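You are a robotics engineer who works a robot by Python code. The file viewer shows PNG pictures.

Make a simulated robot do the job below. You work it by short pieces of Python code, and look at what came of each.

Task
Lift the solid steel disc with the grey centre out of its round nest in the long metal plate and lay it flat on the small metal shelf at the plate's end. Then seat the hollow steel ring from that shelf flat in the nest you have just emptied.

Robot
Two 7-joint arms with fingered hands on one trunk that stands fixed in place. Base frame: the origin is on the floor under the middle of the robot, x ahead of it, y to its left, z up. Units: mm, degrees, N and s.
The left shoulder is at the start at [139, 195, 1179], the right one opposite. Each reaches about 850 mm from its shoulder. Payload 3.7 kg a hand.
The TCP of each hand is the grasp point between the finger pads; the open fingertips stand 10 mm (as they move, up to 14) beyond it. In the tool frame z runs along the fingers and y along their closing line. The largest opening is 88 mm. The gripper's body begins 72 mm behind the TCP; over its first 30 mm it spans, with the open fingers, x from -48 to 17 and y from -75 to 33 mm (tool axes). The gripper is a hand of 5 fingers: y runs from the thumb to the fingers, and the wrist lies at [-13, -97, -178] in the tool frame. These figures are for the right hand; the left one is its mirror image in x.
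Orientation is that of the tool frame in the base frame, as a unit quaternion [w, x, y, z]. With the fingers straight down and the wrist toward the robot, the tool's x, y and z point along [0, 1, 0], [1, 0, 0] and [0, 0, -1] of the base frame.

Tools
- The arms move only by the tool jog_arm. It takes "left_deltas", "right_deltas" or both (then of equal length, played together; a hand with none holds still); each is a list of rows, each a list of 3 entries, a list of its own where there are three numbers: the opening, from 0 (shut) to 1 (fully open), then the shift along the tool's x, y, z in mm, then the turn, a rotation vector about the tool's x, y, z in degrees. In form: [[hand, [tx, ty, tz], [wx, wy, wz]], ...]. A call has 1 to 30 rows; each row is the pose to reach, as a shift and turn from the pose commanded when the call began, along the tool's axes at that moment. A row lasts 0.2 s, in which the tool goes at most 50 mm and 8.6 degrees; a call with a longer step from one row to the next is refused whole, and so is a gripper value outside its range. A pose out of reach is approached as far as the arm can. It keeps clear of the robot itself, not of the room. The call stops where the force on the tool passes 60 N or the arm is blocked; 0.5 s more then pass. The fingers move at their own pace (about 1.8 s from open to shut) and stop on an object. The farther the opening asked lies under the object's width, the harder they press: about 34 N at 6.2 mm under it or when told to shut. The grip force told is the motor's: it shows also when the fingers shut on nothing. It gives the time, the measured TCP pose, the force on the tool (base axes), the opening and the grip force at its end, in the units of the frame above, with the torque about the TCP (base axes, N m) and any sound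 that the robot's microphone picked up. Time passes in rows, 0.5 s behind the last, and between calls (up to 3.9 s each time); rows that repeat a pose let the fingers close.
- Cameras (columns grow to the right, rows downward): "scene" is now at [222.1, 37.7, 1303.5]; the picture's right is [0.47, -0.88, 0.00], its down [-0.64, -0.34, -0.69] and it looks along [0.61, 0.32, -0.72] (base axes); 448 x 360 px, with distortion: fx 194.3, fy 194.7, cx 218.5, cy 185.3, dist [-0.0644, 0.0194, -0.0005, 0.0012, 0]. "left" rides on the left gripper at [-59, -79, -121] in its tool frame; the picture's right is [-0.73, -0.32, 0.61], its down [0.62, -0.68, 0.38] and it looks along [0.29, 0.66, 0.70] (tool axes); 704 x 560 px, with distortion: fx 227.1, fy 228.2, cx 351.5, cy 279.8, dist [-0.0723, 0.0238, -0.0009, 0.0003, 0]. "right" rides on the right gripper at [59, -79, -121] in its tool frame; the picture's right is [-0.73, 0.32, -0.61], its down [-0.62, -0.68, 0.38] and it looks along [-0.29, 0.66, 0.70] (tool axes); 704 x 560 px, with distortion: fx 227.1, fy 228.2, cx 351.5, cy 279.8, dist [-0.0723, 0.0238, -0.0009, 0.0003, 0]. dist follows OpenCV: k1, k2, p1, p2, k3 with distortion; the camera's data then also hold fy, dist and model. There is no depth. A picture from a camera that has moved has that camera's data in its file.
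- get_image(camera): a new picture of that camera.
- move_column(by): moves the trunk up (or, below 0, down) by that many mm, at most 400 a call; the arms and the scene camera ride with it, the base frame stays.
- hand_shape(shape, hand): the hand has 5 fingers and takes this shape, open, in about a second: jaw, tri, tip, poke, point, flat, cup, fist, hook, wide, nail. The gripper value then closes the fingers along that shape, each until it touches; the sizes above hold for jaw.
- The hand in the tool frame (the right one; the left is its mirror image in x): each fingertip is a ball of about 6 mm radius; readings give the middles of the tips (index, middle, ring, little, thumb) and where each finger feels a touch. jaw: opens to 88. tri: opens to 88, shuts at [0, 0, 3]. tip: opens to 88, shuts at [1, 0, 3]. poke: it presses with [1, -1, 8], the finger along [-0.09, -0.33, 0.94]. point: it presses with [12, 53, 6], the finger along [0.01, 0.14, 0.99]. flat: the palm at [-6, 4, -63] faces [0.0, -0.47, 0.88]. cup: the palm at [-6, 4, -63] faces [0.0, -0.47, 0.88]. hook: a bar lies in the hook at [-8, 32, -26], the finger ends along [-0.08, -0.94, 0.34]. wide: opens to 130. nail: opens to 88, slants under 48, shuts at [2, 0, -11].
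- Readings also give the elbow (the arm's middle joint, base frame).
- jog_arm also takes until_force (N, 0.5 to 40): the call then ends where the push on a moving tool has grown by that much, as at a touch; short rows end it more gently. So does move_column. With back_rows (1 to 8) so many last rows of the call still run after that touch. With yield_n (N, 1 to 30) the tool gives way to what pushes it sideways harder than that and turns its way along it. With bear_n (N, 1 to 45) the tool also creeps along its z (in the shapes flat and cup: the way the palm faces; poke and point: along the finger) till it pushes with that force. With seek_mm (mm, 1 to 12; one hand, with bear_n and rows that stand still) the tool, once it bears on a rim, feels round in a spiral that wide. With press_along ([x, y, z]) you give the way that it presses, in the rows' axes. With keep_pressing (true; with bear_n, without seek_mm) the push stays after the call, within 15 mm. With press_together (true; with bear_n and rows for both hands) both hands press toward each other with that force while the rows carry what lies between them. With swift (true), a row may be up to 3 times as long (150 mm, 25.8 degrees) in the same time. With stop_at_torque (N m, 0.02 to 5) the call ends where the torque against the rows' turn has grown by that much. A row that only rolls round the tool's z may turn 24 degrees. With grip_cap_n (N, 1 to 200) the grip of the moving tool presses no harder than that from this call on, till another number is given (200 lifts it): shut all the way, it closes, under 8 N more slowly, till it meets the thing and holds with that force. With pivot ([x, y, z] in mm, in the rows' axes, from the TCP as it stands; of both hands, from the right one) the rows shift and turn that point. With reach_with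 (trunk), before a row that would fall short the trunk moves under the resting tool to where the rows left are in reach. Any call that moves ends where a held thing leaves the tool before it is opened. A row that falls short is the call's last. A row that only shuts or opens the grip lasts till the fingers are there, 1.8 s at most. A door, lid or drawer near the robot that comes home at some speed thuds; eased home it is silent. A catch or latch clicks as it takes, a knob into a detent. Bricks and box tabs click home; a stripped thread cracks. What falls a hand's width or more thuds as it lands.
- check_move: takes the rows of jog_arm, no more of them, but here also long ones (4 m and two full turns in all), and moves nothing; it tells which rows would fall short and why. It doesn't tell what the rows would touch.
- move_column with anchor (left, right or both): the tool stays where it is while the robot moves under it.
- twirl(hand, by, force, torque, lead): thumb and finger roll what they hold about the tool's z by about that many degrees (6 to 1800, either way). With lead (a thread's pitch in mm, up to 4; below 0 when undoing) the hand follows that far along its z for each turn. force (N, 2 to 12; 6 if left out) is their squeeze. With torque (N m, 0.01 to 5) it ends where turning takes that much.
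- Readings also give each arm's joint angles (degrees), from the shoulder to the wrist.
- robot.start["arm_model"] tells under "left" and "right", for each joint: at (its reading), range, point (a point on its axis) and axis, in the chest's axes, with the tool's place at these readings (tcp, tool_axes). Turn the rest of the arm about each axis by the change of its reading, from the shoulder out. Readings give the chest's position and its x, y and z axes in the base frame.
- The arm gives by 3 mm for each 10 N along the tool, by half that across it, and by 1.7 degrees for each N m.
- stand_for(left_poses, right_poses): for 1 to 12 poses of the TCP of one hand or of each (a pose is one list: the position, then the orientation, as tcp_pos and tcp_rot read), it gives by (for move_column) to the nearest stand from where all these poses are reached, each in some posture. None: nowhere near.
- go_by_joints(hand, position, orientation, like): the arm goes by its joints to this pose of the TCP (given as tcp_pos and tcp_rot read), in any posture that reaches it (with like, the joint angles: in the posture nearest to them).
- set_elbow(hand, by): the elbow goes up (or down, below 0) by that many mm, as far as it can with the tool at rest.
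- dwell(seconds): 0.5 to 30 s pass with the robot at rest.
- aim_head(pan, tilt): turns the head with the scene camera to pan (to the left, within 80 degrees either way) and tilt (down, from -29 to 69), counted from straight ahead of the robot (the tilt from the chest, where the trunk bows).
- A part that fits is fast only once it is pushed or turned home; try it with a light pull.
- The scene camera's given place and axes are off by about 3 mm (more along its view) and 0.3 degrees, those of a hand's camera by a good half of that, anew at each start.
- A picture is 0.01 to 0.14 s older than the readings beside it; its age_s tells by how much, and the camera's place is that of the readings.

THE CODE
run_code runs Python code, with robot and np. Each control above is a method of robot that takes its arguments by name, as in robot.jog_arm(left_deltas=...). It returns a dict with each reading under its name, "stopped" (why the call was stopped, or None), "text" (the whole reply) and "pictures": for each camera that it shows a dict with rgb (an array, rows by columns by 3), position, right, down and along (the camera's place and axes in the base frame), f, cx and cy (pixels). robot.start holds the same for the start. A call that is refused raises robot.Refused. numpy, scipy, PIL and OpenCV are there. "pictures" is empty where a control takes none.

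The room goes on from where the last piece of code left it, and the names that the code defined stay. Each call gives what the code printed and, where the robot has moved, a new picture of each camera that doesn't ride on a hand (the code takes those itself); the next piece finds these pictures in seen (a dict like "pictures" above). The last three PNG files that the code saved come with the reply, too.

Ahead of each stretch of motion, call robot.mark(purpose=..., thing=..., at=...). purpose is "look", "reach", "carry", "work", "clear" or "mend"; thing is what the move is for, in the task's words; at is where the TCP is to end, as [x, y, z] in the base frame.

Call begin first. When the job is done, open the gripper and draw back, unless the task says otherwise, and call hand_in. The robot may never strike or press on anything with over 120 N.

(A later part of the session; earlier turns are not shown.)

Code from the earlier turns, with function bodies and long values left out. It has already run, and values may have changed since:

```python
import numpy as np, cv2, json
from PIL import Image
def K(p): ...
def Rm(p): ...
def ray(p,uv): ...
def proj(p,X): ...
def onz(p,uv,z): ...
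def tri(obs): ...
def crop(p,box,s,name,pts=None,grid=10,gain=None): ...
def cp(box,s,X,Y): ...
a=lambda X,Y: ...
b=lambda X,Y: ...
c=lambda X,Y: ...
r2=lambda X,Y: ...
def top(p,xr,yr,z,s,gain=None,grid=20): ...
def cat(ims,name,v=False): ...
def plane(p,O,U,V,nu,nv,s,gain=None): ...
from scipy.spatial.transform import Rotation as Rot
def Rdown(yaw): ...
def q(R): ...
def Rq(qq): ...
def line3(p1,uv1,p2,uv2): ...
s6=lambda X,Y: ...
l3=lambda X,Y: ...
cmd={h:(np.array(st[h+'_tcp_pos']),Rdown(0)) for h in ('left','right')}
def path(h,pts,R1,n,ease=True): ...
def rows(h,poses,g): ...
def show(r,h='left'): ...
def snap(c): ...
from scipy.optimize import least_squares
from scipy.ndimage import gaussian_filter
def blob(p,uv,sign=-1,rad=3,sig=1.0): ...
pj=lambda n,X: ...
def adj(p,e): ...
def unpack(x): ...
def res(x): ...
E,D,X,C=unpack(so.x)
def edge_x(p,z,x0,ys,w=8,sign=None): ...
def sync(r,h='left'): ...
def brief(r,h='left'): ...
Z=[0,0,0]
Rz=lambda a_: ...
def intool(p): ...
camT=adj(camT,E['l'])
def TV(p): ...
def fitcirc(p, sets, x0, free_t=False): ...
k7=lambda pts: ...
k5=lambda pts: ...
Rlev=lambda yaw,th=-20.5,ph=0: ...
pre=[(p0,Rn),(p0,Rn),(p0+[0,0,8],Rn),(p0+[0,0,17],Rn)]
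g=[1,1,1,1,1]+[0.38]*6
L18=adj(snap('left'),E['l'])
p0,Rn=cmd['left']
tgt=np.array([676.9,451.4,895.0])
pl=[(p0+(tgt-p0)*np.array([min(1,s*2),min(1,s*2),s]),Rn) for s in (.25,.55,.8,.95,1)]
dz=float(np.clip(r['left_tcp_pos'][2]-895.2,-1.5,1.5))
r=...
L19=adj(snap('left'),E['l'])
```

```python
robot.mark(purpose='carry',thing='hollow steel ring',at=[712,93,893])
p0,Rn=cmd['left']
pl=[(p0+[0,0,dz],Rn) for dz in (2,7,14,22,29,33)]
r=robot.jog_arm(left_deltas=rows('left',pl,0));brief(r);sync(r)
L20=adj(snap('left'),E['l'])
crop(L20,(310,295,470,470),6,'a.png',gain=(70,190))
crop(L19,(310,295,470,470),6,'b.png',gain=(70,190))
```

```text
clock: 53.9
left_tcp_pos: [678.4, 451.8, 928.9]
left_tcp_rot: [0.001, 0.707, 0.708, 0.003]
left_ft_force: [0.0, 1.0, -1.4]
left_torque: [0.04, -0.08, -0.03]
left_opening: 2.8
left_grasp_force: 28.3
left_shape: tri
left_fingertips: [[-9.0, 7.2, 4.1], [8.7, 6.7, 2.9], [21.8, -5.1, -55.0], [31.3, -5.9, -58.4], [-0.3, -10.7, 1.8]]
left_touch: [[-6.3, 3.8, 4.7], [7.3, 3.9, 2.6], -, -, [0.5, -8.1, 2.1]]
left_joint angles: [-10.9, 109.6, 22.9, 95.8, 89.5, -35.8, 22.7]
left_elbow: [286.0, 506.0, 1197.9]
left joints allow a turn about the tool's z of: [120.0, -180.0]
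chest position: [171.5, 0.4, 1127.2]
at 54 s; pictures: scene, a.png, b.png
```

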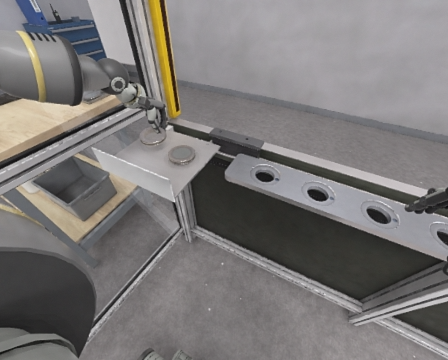

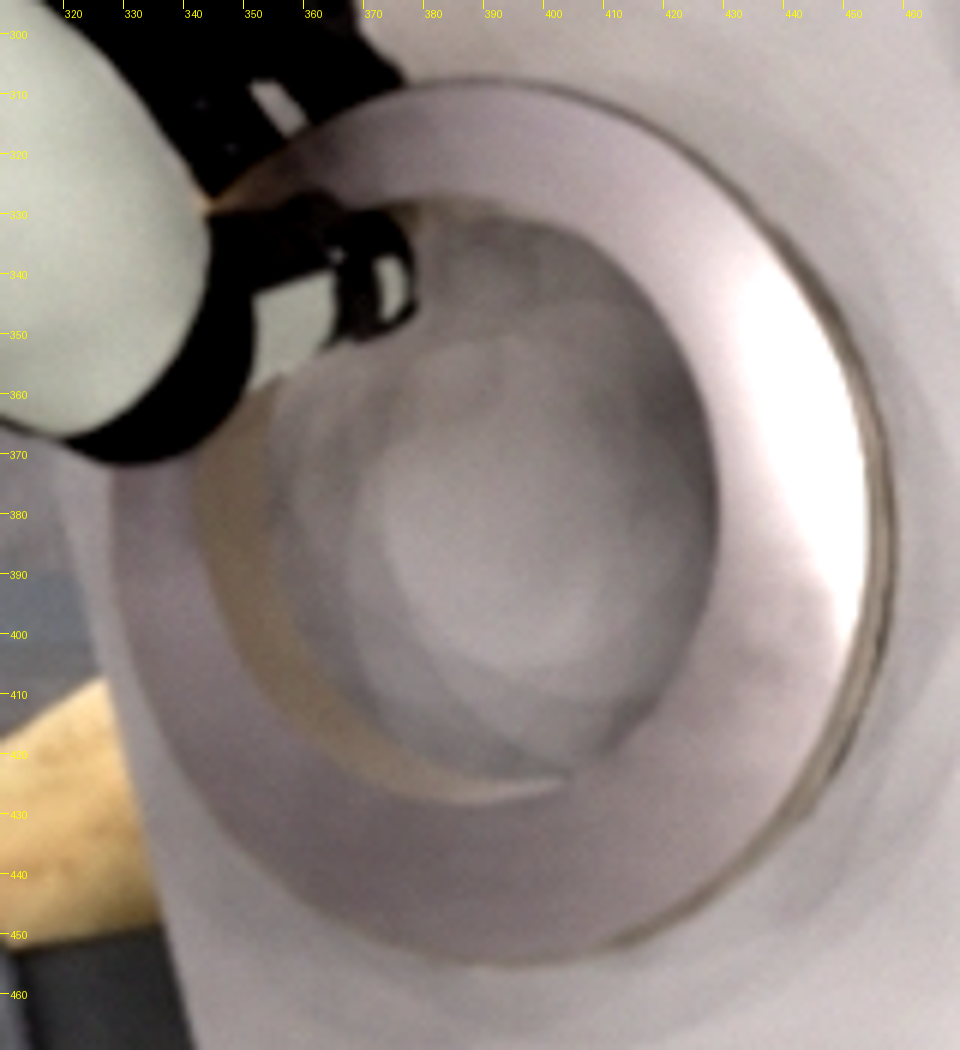

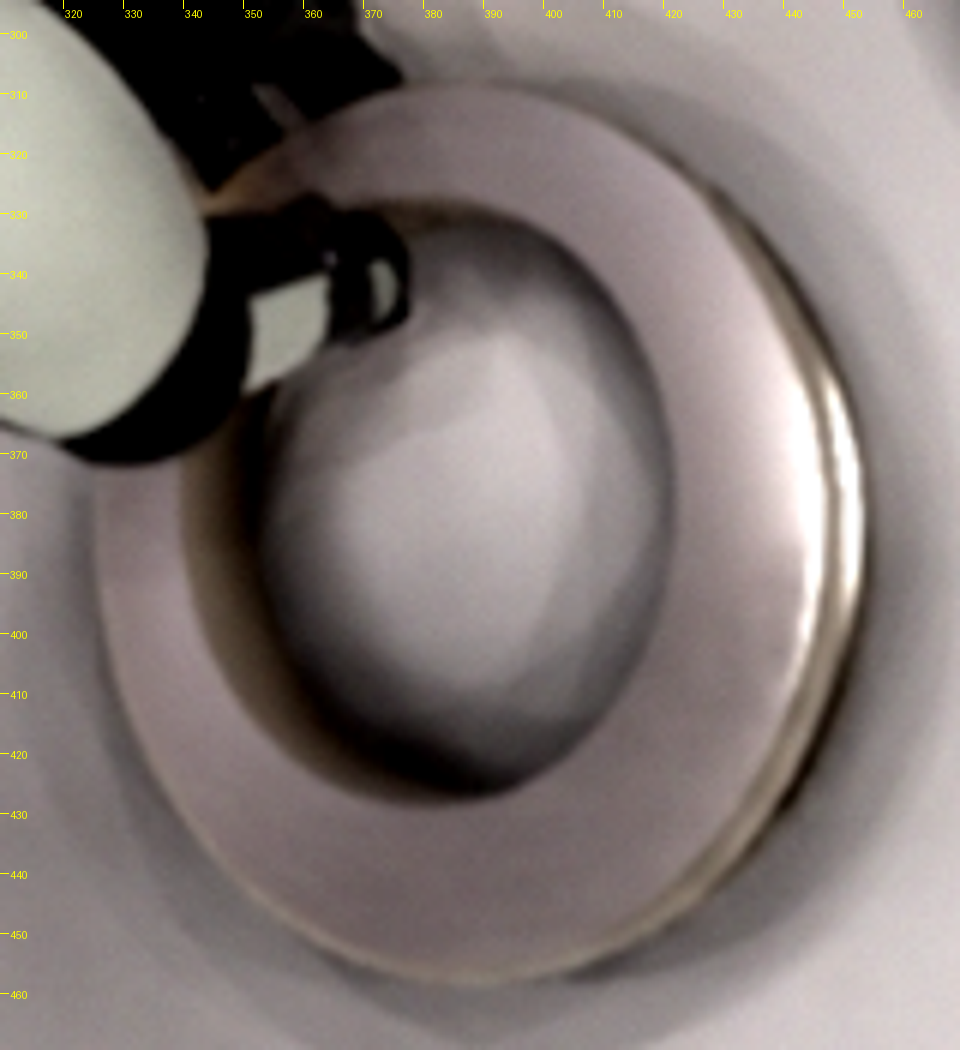

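```python
k6=lambda pts:np.array([cp((310,295),6,*p_) for p_ in pts])
tp19=k6([(420,200),(480,205),(540,228),(600,280),(650,370),(675,480),(665,600),(625,700),(560,765),(490,797),(420,803),(340,783),(270,735),(220,665),(188,570),(180,480)])
bt19=k6([(258,450),(262,540),(285,630),(330,705),(390,760),(440,785)])
tp20=k6([(400,197),(450,195),(520,207),(590,245),(655,315),(700,410),(720,510),(708,610),(665,705),(600,762),(540,792),(460,803),(380,785),(310,742),(245,665),(208,580),(192,490)])
bt20=k6([(272,420),(270,500),(290,600),(330,680),(390,740),(460,772),(520,777)])
for p,a_,b_ in ((L19,tp19,bt19),(L20,tp20,bt20)):
    print(fitcirc(camT,[(a_,27.4,0)],[-33,0,0,0,0]),fitcirc(camT,[(a_,27.4,0),(b_,27.4,12)],[-33,0,0,0,0]))
    print(fitcirc(p,[(a_,27.4,0),(b_,27.4,12)],list(p['position']+[45,60,-120])+[0,0]))
np.set_printoptions(suppress=True)
```

```text
(array([-31.7,   3.2,   0.1,   0.8,  -1.9]), np.float64(0.17)) (array([-32.1,   2.7,   1.4,  -1.7,  -1.5]), np.float64(0.34))
(array([643.7, 454.5, 896.3,  -1.6,  -1.6]), np.float64(0.34))
(array([-32.9,   1. ,  -0.8,   2.2,  -8.9]), np.float64(0.11)) (array([-33.1,   0.6,  -0. ,   0.2,  -5.8]), np.float64(0.38))
(array([ 6.433e+02,  4.528e+02,  9.286e+02,  4.000e-01, -6.100e+00]), np.float64(0.38))
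at 54 s; pictures: none, as the robot has not moved
```

```python
Rn2=Rlev(-25,th=-1.0,ph=4.0)
pl=path('left',[(690,340,934),(705,170,928),(711.9,88.2,908)],Rn2,16)
ck=robot.check_move(left_deltas=rows('left',pl+[(np.array([711.9,88.2,888.]),Rn2)],0))['text'];print(ck)
if ck.startswith('every row'):
    r=robot.jog_arm(left_deltas=rows('left',pl,0));brief(r);sync(r)
    L21=adj(snap('left'),E['l']);R21=adj(snap('right'),E['r'])
    crop(L21,(310,295,490,480),6,'a.png',pts=[tp20,bt20])
    Image.fromarray(R21['rgb']).resize((1408,1120),Image.BICUBIC).save('b.png')
    cat([top(L21,(620,740),(45,165),884.6,7,grid=10),top(R21,(620,740),(45,165),884.6,7,grid=10)],'c.png')
```

```text
every row is in reach
left fingertips at the last pose, as now bent (base frame): [[711.0, 76.0, 882.0], [718.0, 92.0, 883.0], [717.0, 108.0, 941.0], [721.0, 117.0, 945.0], [698.0, 92.0, 885.0]]
clock: 57.7
left_tcp_pos: [707.1, 88.9, 905.9]
left_tcp_rot: [-0.027, 0.845, 0.533, -0.028]
left_ft_force: [-0.8, 1.2, -3.0]
left_torque: [-0.03, -0.05, 0.02]
left_opening: 3.0
left_grasp_force: 28.3
left_shape: tri
left_fingertips: [[-7.1, 7.9, 4.6], [8.7, 6.7, 2.9], [20.8, -4.1, -54.2], [31.1, -4.7, -59.4], [-0.3, -10.7, 1.8]]
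left_touch: [[-7.7, 3.9, 3.6], [7.0, 4.9, 4.6], -, -, [-0.4, -8.1, 1.7]]
left_joint angles: [-44.9, 143.5, 61.8, 100.5, 77.0, -44.3, 47.1]
left_elbow: [461.7, 373.9, 1186.3]
left joints allow a turn about the tool's z of: [60.0, -30.0]
chest position: [171.8, 0.5, 1127.1]
at 58 s; pictures: scene, a.png, b.png, c.png
```

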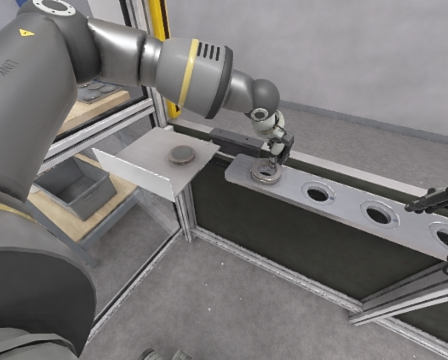

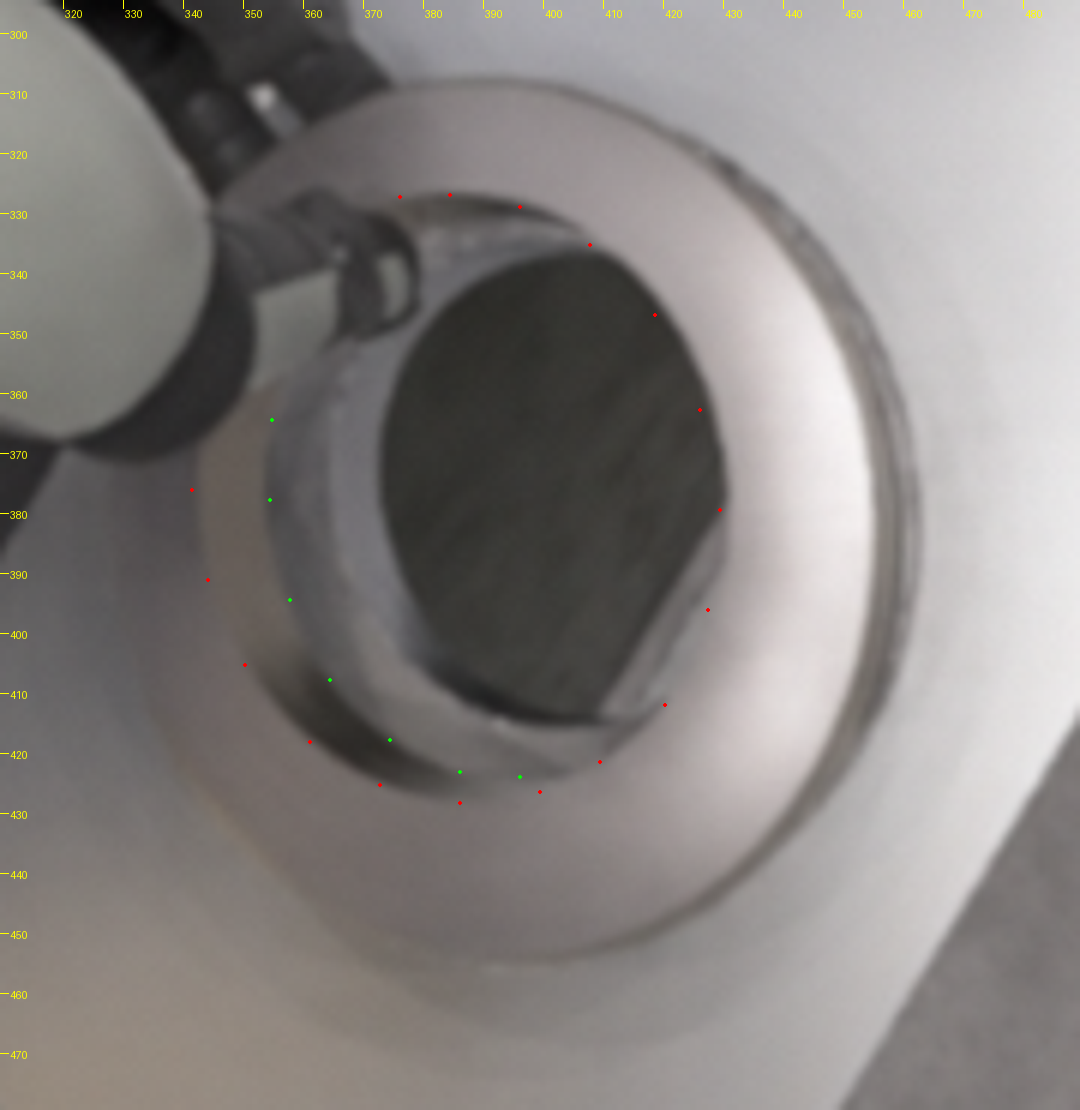

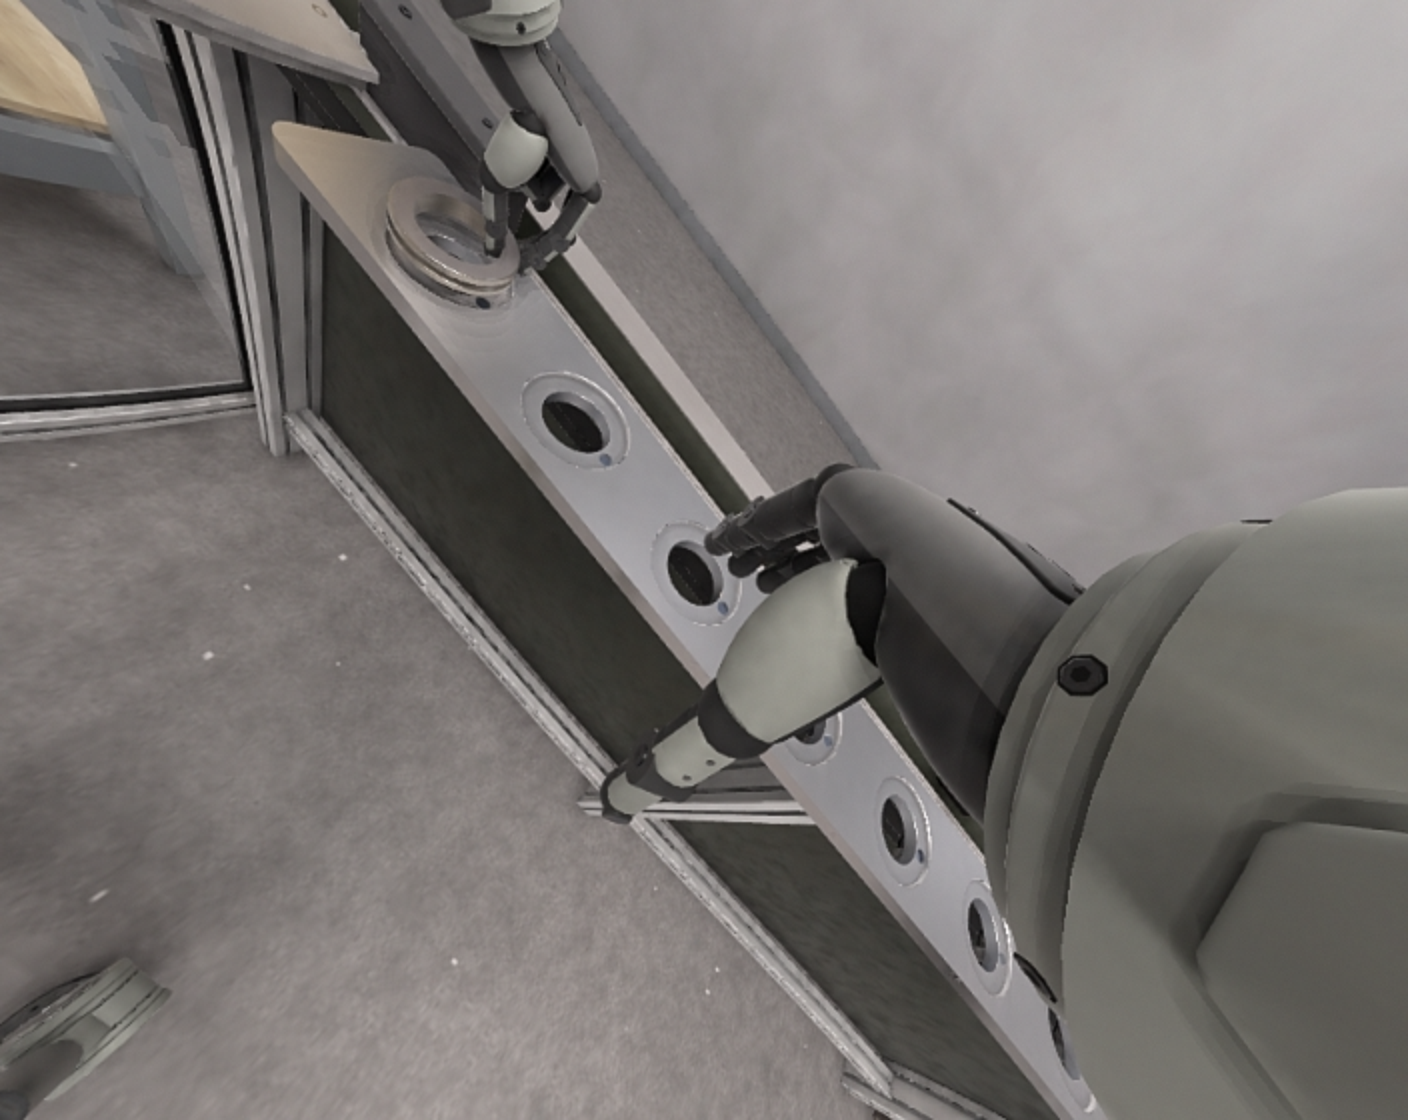

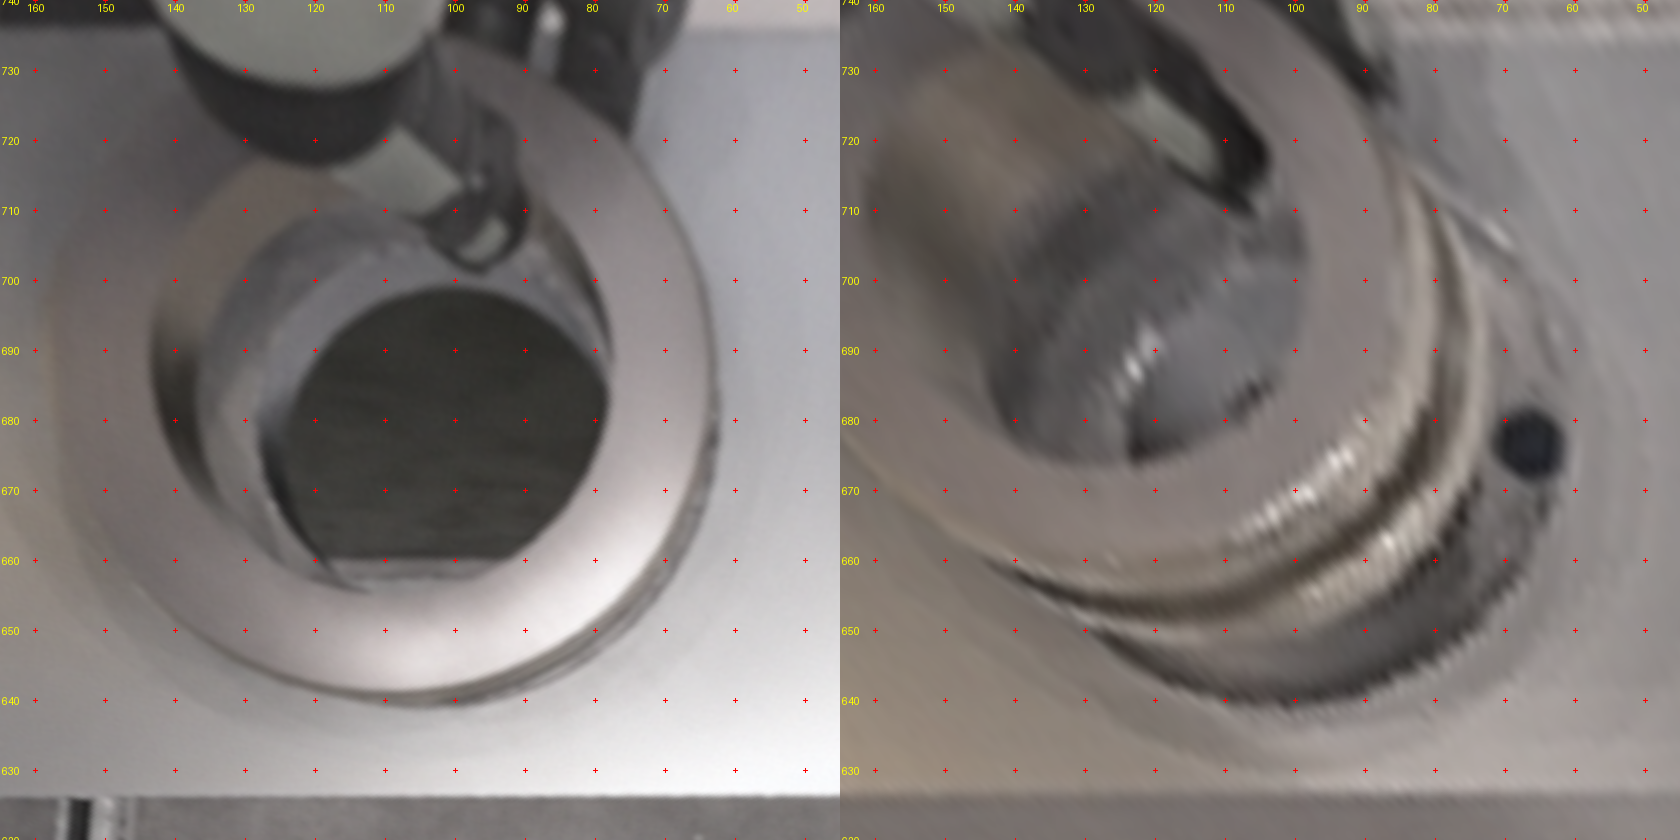

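```python
def circ(c,rx,ry,rad,dz,ang):
    R=Rot.from_rotvec([rx,ry,0],degrees=True)
    return np.array(c)+R.apply(np.c_[rad*np.cos(ang),rad*np.sin(ang),np.full(len(ang),-dz)])
def refine(p,x,rad,dz,ang,w=1.6,thr=1.2):
    g=gaussian_filter(p['rgb'].astype('f4'),(0.7,0.7,0));out=[]
    rs=np.arange(-w,w+.01,.1)
    for a_ in ang:
        X=np.array([circ(x[:3],x[3],x[4],rad+d,dz,np.array([a_]))[0] for d in rs]);uv=proj(p,X).astype('f4')
        v=cv2.remap(g,uv[None,:,0],uv[None,:,1],cv2.INTER_CUBIC)[0]
        d=np.linalg.norm(np.gradient(gaussian_filter(v,(2,0)),axis=0),axis=1)*10
        i=d.argmax()
        if 2<i<len(rs)-3 and d[i]>thr*3:out.append(uv[i])
    return np.array(out)
x=fitcirc(L21,[(tp20,27.4,0),(bt20,27.4,12)],[676,104,905,0,0])[0];print(x)
ang=np.radians(np.r_[np.arange(-300,-45,6)])
for it in range(2):
    A=refine(L21,x,27.4,0,ang);B=refine(L21,x,27.4,12.5,np.radians(np.arange(40,150,6)))
    x,e=fitcirc(L21,[(A,27.4,0),(B,27.4,12.5)],x);print(x,e,len(A),len(B),fitcirc(L21,[(A,27.4,0)],x))
al=np.radians(np.arange(0,360,5))
crop(L21,(310,295,490,480),6,'a.png',pts=[A,B,proj(L21,circ([681,104.2,884.6],0,0,41.7,0,al)),proj(L21,circ([681,104.2,881.3],0,0,25.5,0,al))])
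crop(R21,(185,80,275,165),12,'b.png',pts=[proj(R21,circ(x[:3],x[3],x[4],27.4,0,al)),proj(R21,circ(x[:3],x[3],x[4],39.5,11.5,al)),proj(R21,circ([681,104.2,884.6],0,0,41.7,0,al))])
cat([top(L21,(620,740),(-95,25),884.6,7,grid=10),top(R21,(620,740),(-95,25),884.6,7,grid=10)],'c.png')
```

```text
[677.7 103.7 910.2  -1.6  -0.8]
[678.2 103.2 908.8   2.2  -0. ] 0.41 41 19 (array([678.2, 103.1, 908.8,   3.5,   0.6]), np.float64(0.45))
[678.2 103.2 908.7   2.3  -0.1] 0.38 41 19 (array([678.2, 103.1, 908.7,   3.2,   1.1]), np.float64(0.43))
at 58 s; pictures: a.png, b.png, c.png
```

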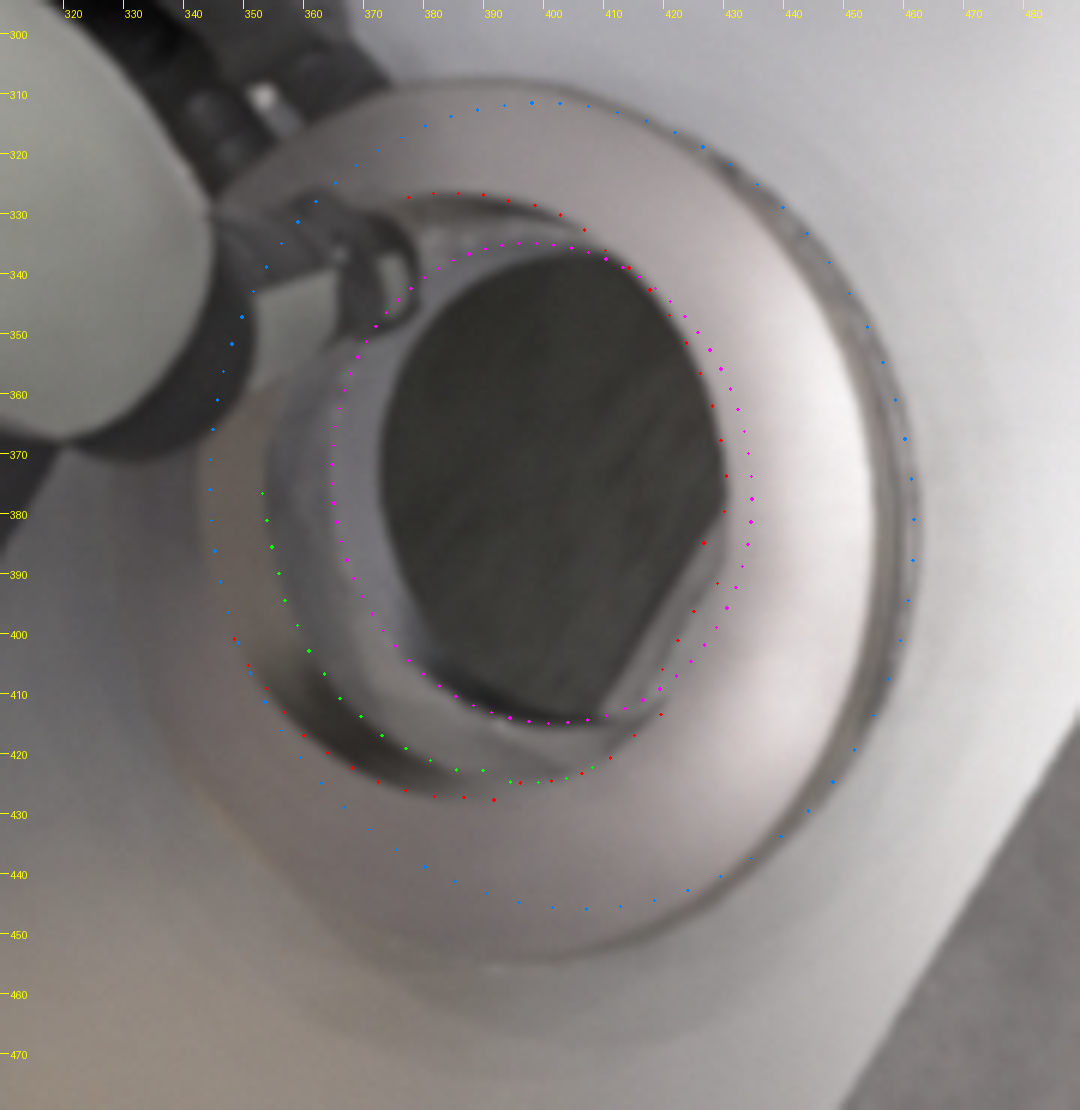

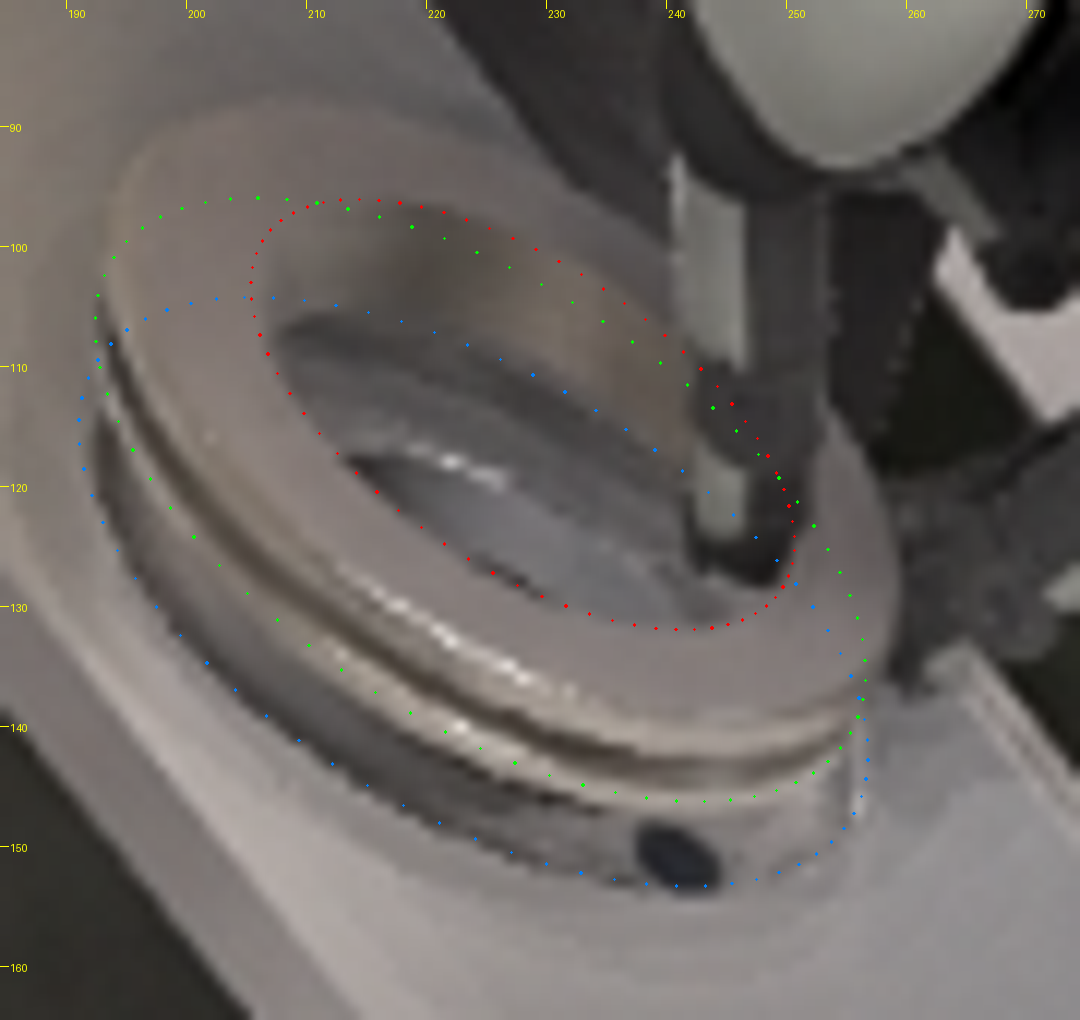

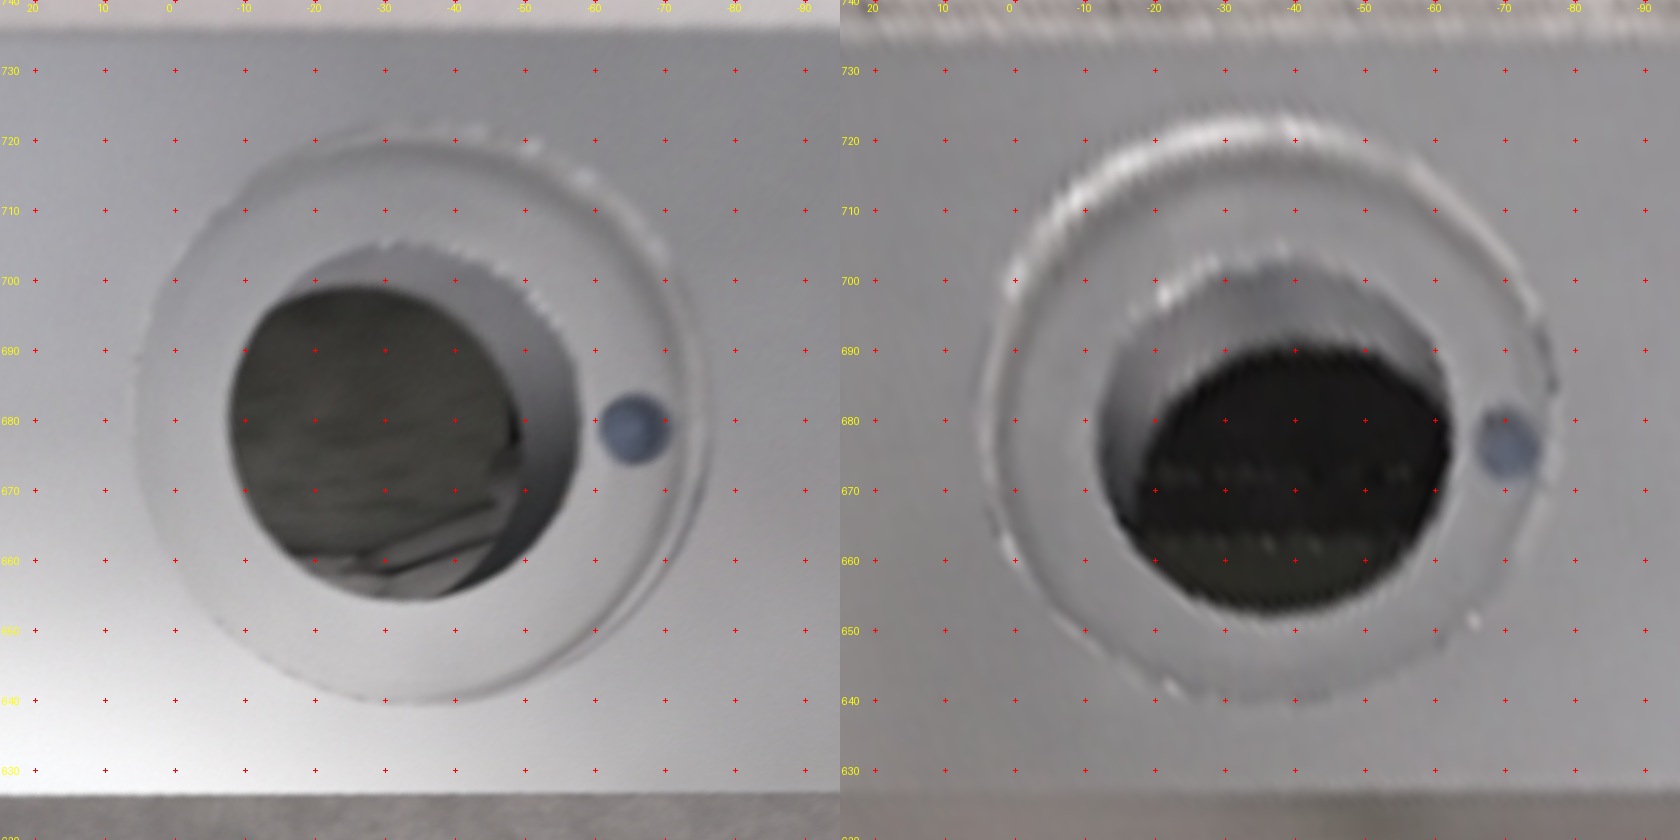

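```python
p0,Rn=cmd['left']
pl=[(p0+d,Rn) for d in ([1.5,.3,-3],[2.7,.6,-6],[2.7,.6,-8])]
r=robot.jog_arm(left_deltas=rows('left',pl,0));brief(r);sync(r)
L22=adj(snap('left'),E['l']);R22=adj(snap('right'),E['r'])
def tocam(p,X):return (np.array(X)-p['position'])@Rm(p).T
def fromcam(p,c):return p['position']+np.array(c)@Rm(p)
x2=np.r_[fromcam(L22,tocam(L21,x[:3])),x[3:]];print('carried',x2.round(1))
for it in range(2):
    A=refine(L22,x2,27.4,0,ang,w=1.0);B=refine(L22,x2,27.4,12.5,np.radians(np.arange(40,150,6)),w=1.0)
    x2,e=fitcirc(L22,[(A,27.4,0),(B,27.4,12.5)],x2);print(x2,e,len(A),len(B))
def nest2(p):
    xn=np.array([681,-35.2,881.3,0,0]);H=refine(p,xn,25.4,0,np.radians(np.r_[np.arange(70,200,6)]),w=2.5)
    Q=onz(p,H,881.3)[:,:2];s_=least_squares(lambda c_:np.linalg.norm(Q-c_,axis=1)-25.5,xn[:2],loss='soft_l1',f_scale=.2);return s_.x.round(2)
print('nest2 before, now',nest2(L21),nest2(L22),nest2(R21),nest2(R22))
crop(L22,(310,295,490,480),6,'a.png',pts=[A,B,proj(L22,circ([681,104.2,884.6],0,0,41.7,0,al)),proj(L22,circ([681,104.2,881.3],0,0,25.5,0,al))])
crop(R22,(185,80,275,165),12,'b.png',pts=[proj(R22,circ(x2[:3],x2[3],x2[4],27.4,0,al))])
```

```text
clock: 58.8
left_tcp_pos: [711.6, 87.4, 897.2]
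left_tcp_rot: [-0.027, 0.845, 0.534, -0.027]
left_ft_force: [-0.9, 0.1, -1.5]
left_torque: [-0.03, -0.07, 0.02]
left_opening: 3.0
left_grasp_force: 28.1
left_shape: tri
left_fingertips: [[-7.1, 7.9, 4.6], [8.7, 6.7, 2.9], [20.8, -4.1, -54.2], [31.1, -4.7, -59.4], [-0.3, -10.7, 1.8]]
left_touch: [[-6.9, 4.3, 4.8], [7.4, 3.9, 4.1], -, -, [-0.1, -7.8, 2.6]]
left_joint angles: [-45.7, 143.9, 61.4, 99.7, 76.4, -43.5, 47.1]
left_elbow: [467.0, 369.5, 1188.4]
left joints allow a turn about the tool's z of: [60.0, -30.0]
chest position: [171.6, 0.3, 1127.1]
carried [680.6 105.2 900.6   2.3  -0.1]
[680.5 105.2 900.3   2.8  -0.2] 0.29 40 18
[680.5 105.1 900.4   3.   -0.3] 0.31 40 19
nest2 before, now [680.28 -34.77] [679.76 -33.33] [680.29 -35.63] [681.09 -35.07]
at 59 s; pictures: scene, a.png, b.png
```

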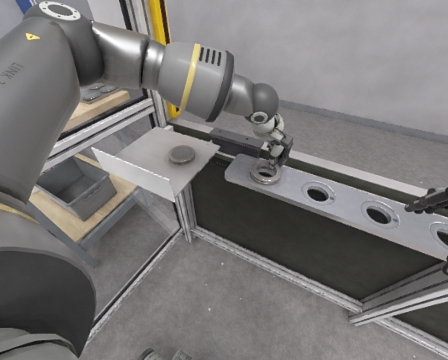

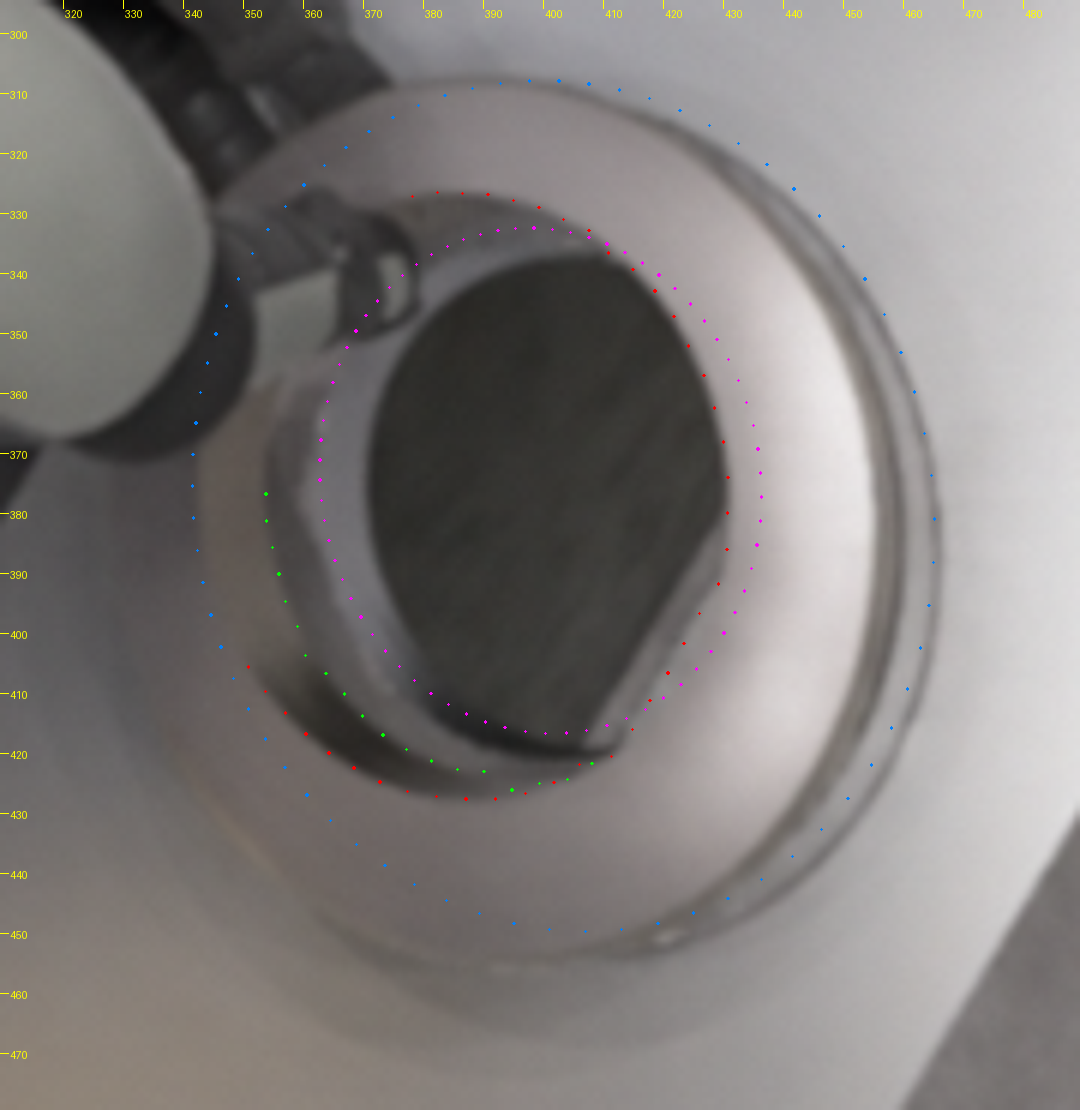

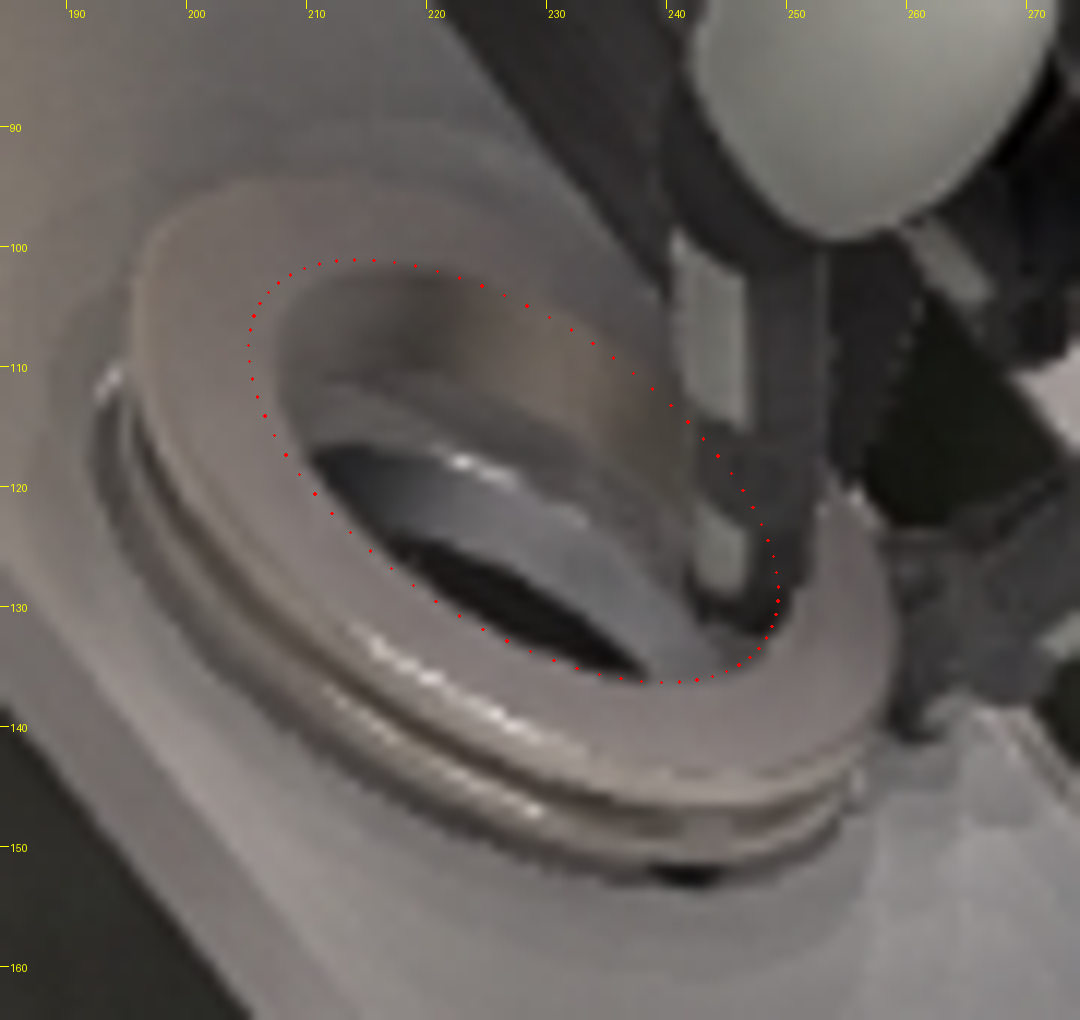

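```python
rim=k6([(780,195),(830,255),(880,335),(920,430),(940,520),(940,600),(920,700),(880,790),(820,865),(750,918),(680,950)])
hole=k6([(303,490),(318,570),(345,635),(390,690),(440,728),(500,752),(560,761),(600,758)])
def fn(v):
    c_=v[:2];z=v[2]
    return np.r_[np.linalg.norm(onz(L22,rim,z)[:,:2]-c_,axis=1)-41.7,np.linalg.norm(onz(L22,hole,z-3.3)[:,:2]-c_,axis=1)-25.5,(z-884.6)/2]
s_=least_squares(fn,[680,105,884.6]);print(s_.x.round(2),s_.fun.round(1))
print('ring bottom centre',circ(x2[:3],x2[3],x2[4],0,12.5,np.array([0.])).round(1))
cat([top(L22,(620,740),(45,165),884.6,7,grid=10),top(L22,(620,740),(45,165),900.4,7,grid=10)],'c.png')
```

```text
[679.57 105.99 886.82] [ 0.1 -0.3 -0.2  0.2  0.5  0.5  0.4  0.3  0.  -0.1 -0.1  1.   0.4  0.3
 -0.1 -0.3 -0.4 -0.1  0.2  1.1]
ring bottom centre [[680.6 105.8 887.9]]
at 59 s; pictures: c.png
```

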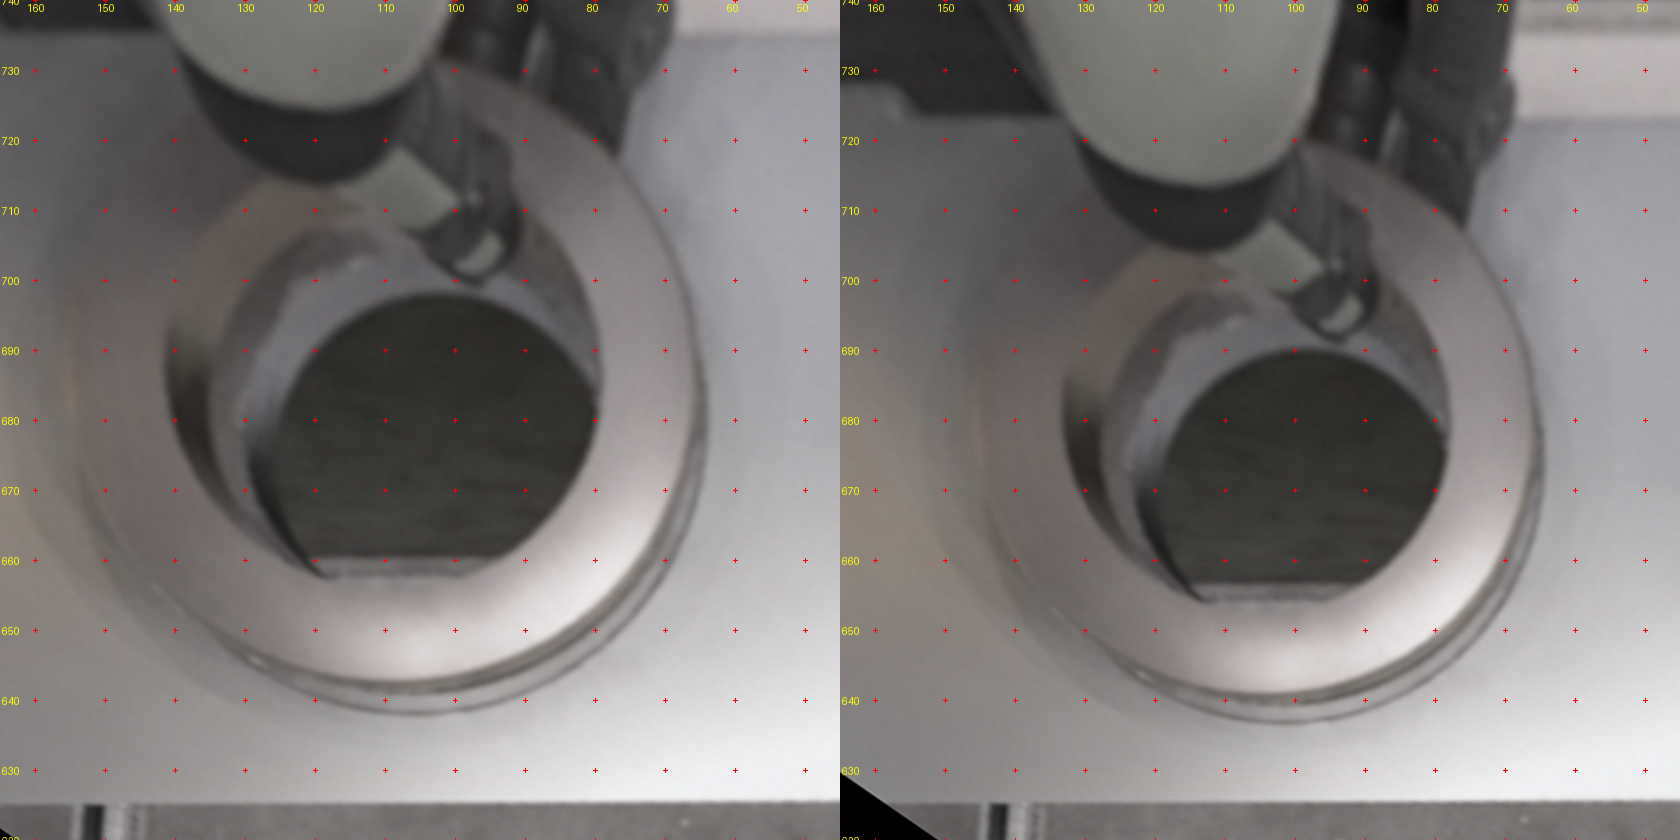

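```python
p0,Rn=cmd['left']
pl=[(p0+np.array([-0.7,0.1,-d]),Rn) for d in (1.5,3,4.5,6,7,8,9,10)]
r=robot.jog_arm(left_deltas=rows('left',pl,0),until_force=4.5);brief(r);sync(r)
L23=adj(snap('left'),E['l']);R23=adj(snap('right'),E['r'])
crop(L23,(310,295,490,480),6,'a.png',pts=[A,B])
crop(R23,(185,80,275,165),12,'b.png')
cat([top(L23,(620,740),(45,165),884.6,7,grid=10),top(R23,(620,740),(45,165),884.6,7,grid=10)],'c.png')
```

```text
clock: 60.6
left_tcp_pos: [711.1, 86.9, 894.6]
left_tcp_rot: [-0.026, 0.845, 0.534, -0.028]
left_ft_force: [0.2, -0.5, -1.3]
left_torque: [-0.08, -0.08, 0.0]
left_opening: 2.4
left_grasp_force: 28.0
left_shape: tri
left_fingertips: [[-7.0, 5.2, 3.1], [7.0, 7.0, 3.6], [20.8, -4.1, -54.2], [31.1, -4.7, -59.4], [1.2, -10.6, 1.9]]
left_touch: [[-6.5, 4.2, 4.1], [8.7, 4.8, 4.0], -, -, [0.8, -8.7, 2.4]]
left_joint angles: [-45.9, 144.0, 61.1, 99.6, 76.0, -43.1, 47.4]
left_elbow: [466.9, 366.9, 1182.1]
left joints allow a turn about the tool's z of: [60.0, -30.0]
chest position: [171.6, 0.3, 1127.0]
stopped in row 7 (left hand): the force on the tool changed by as much as was asked; the commanded pose now lies on the row's line, as far along as the tool got
at 61 s; pictures: scene, a.png, b.png, c.png
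```

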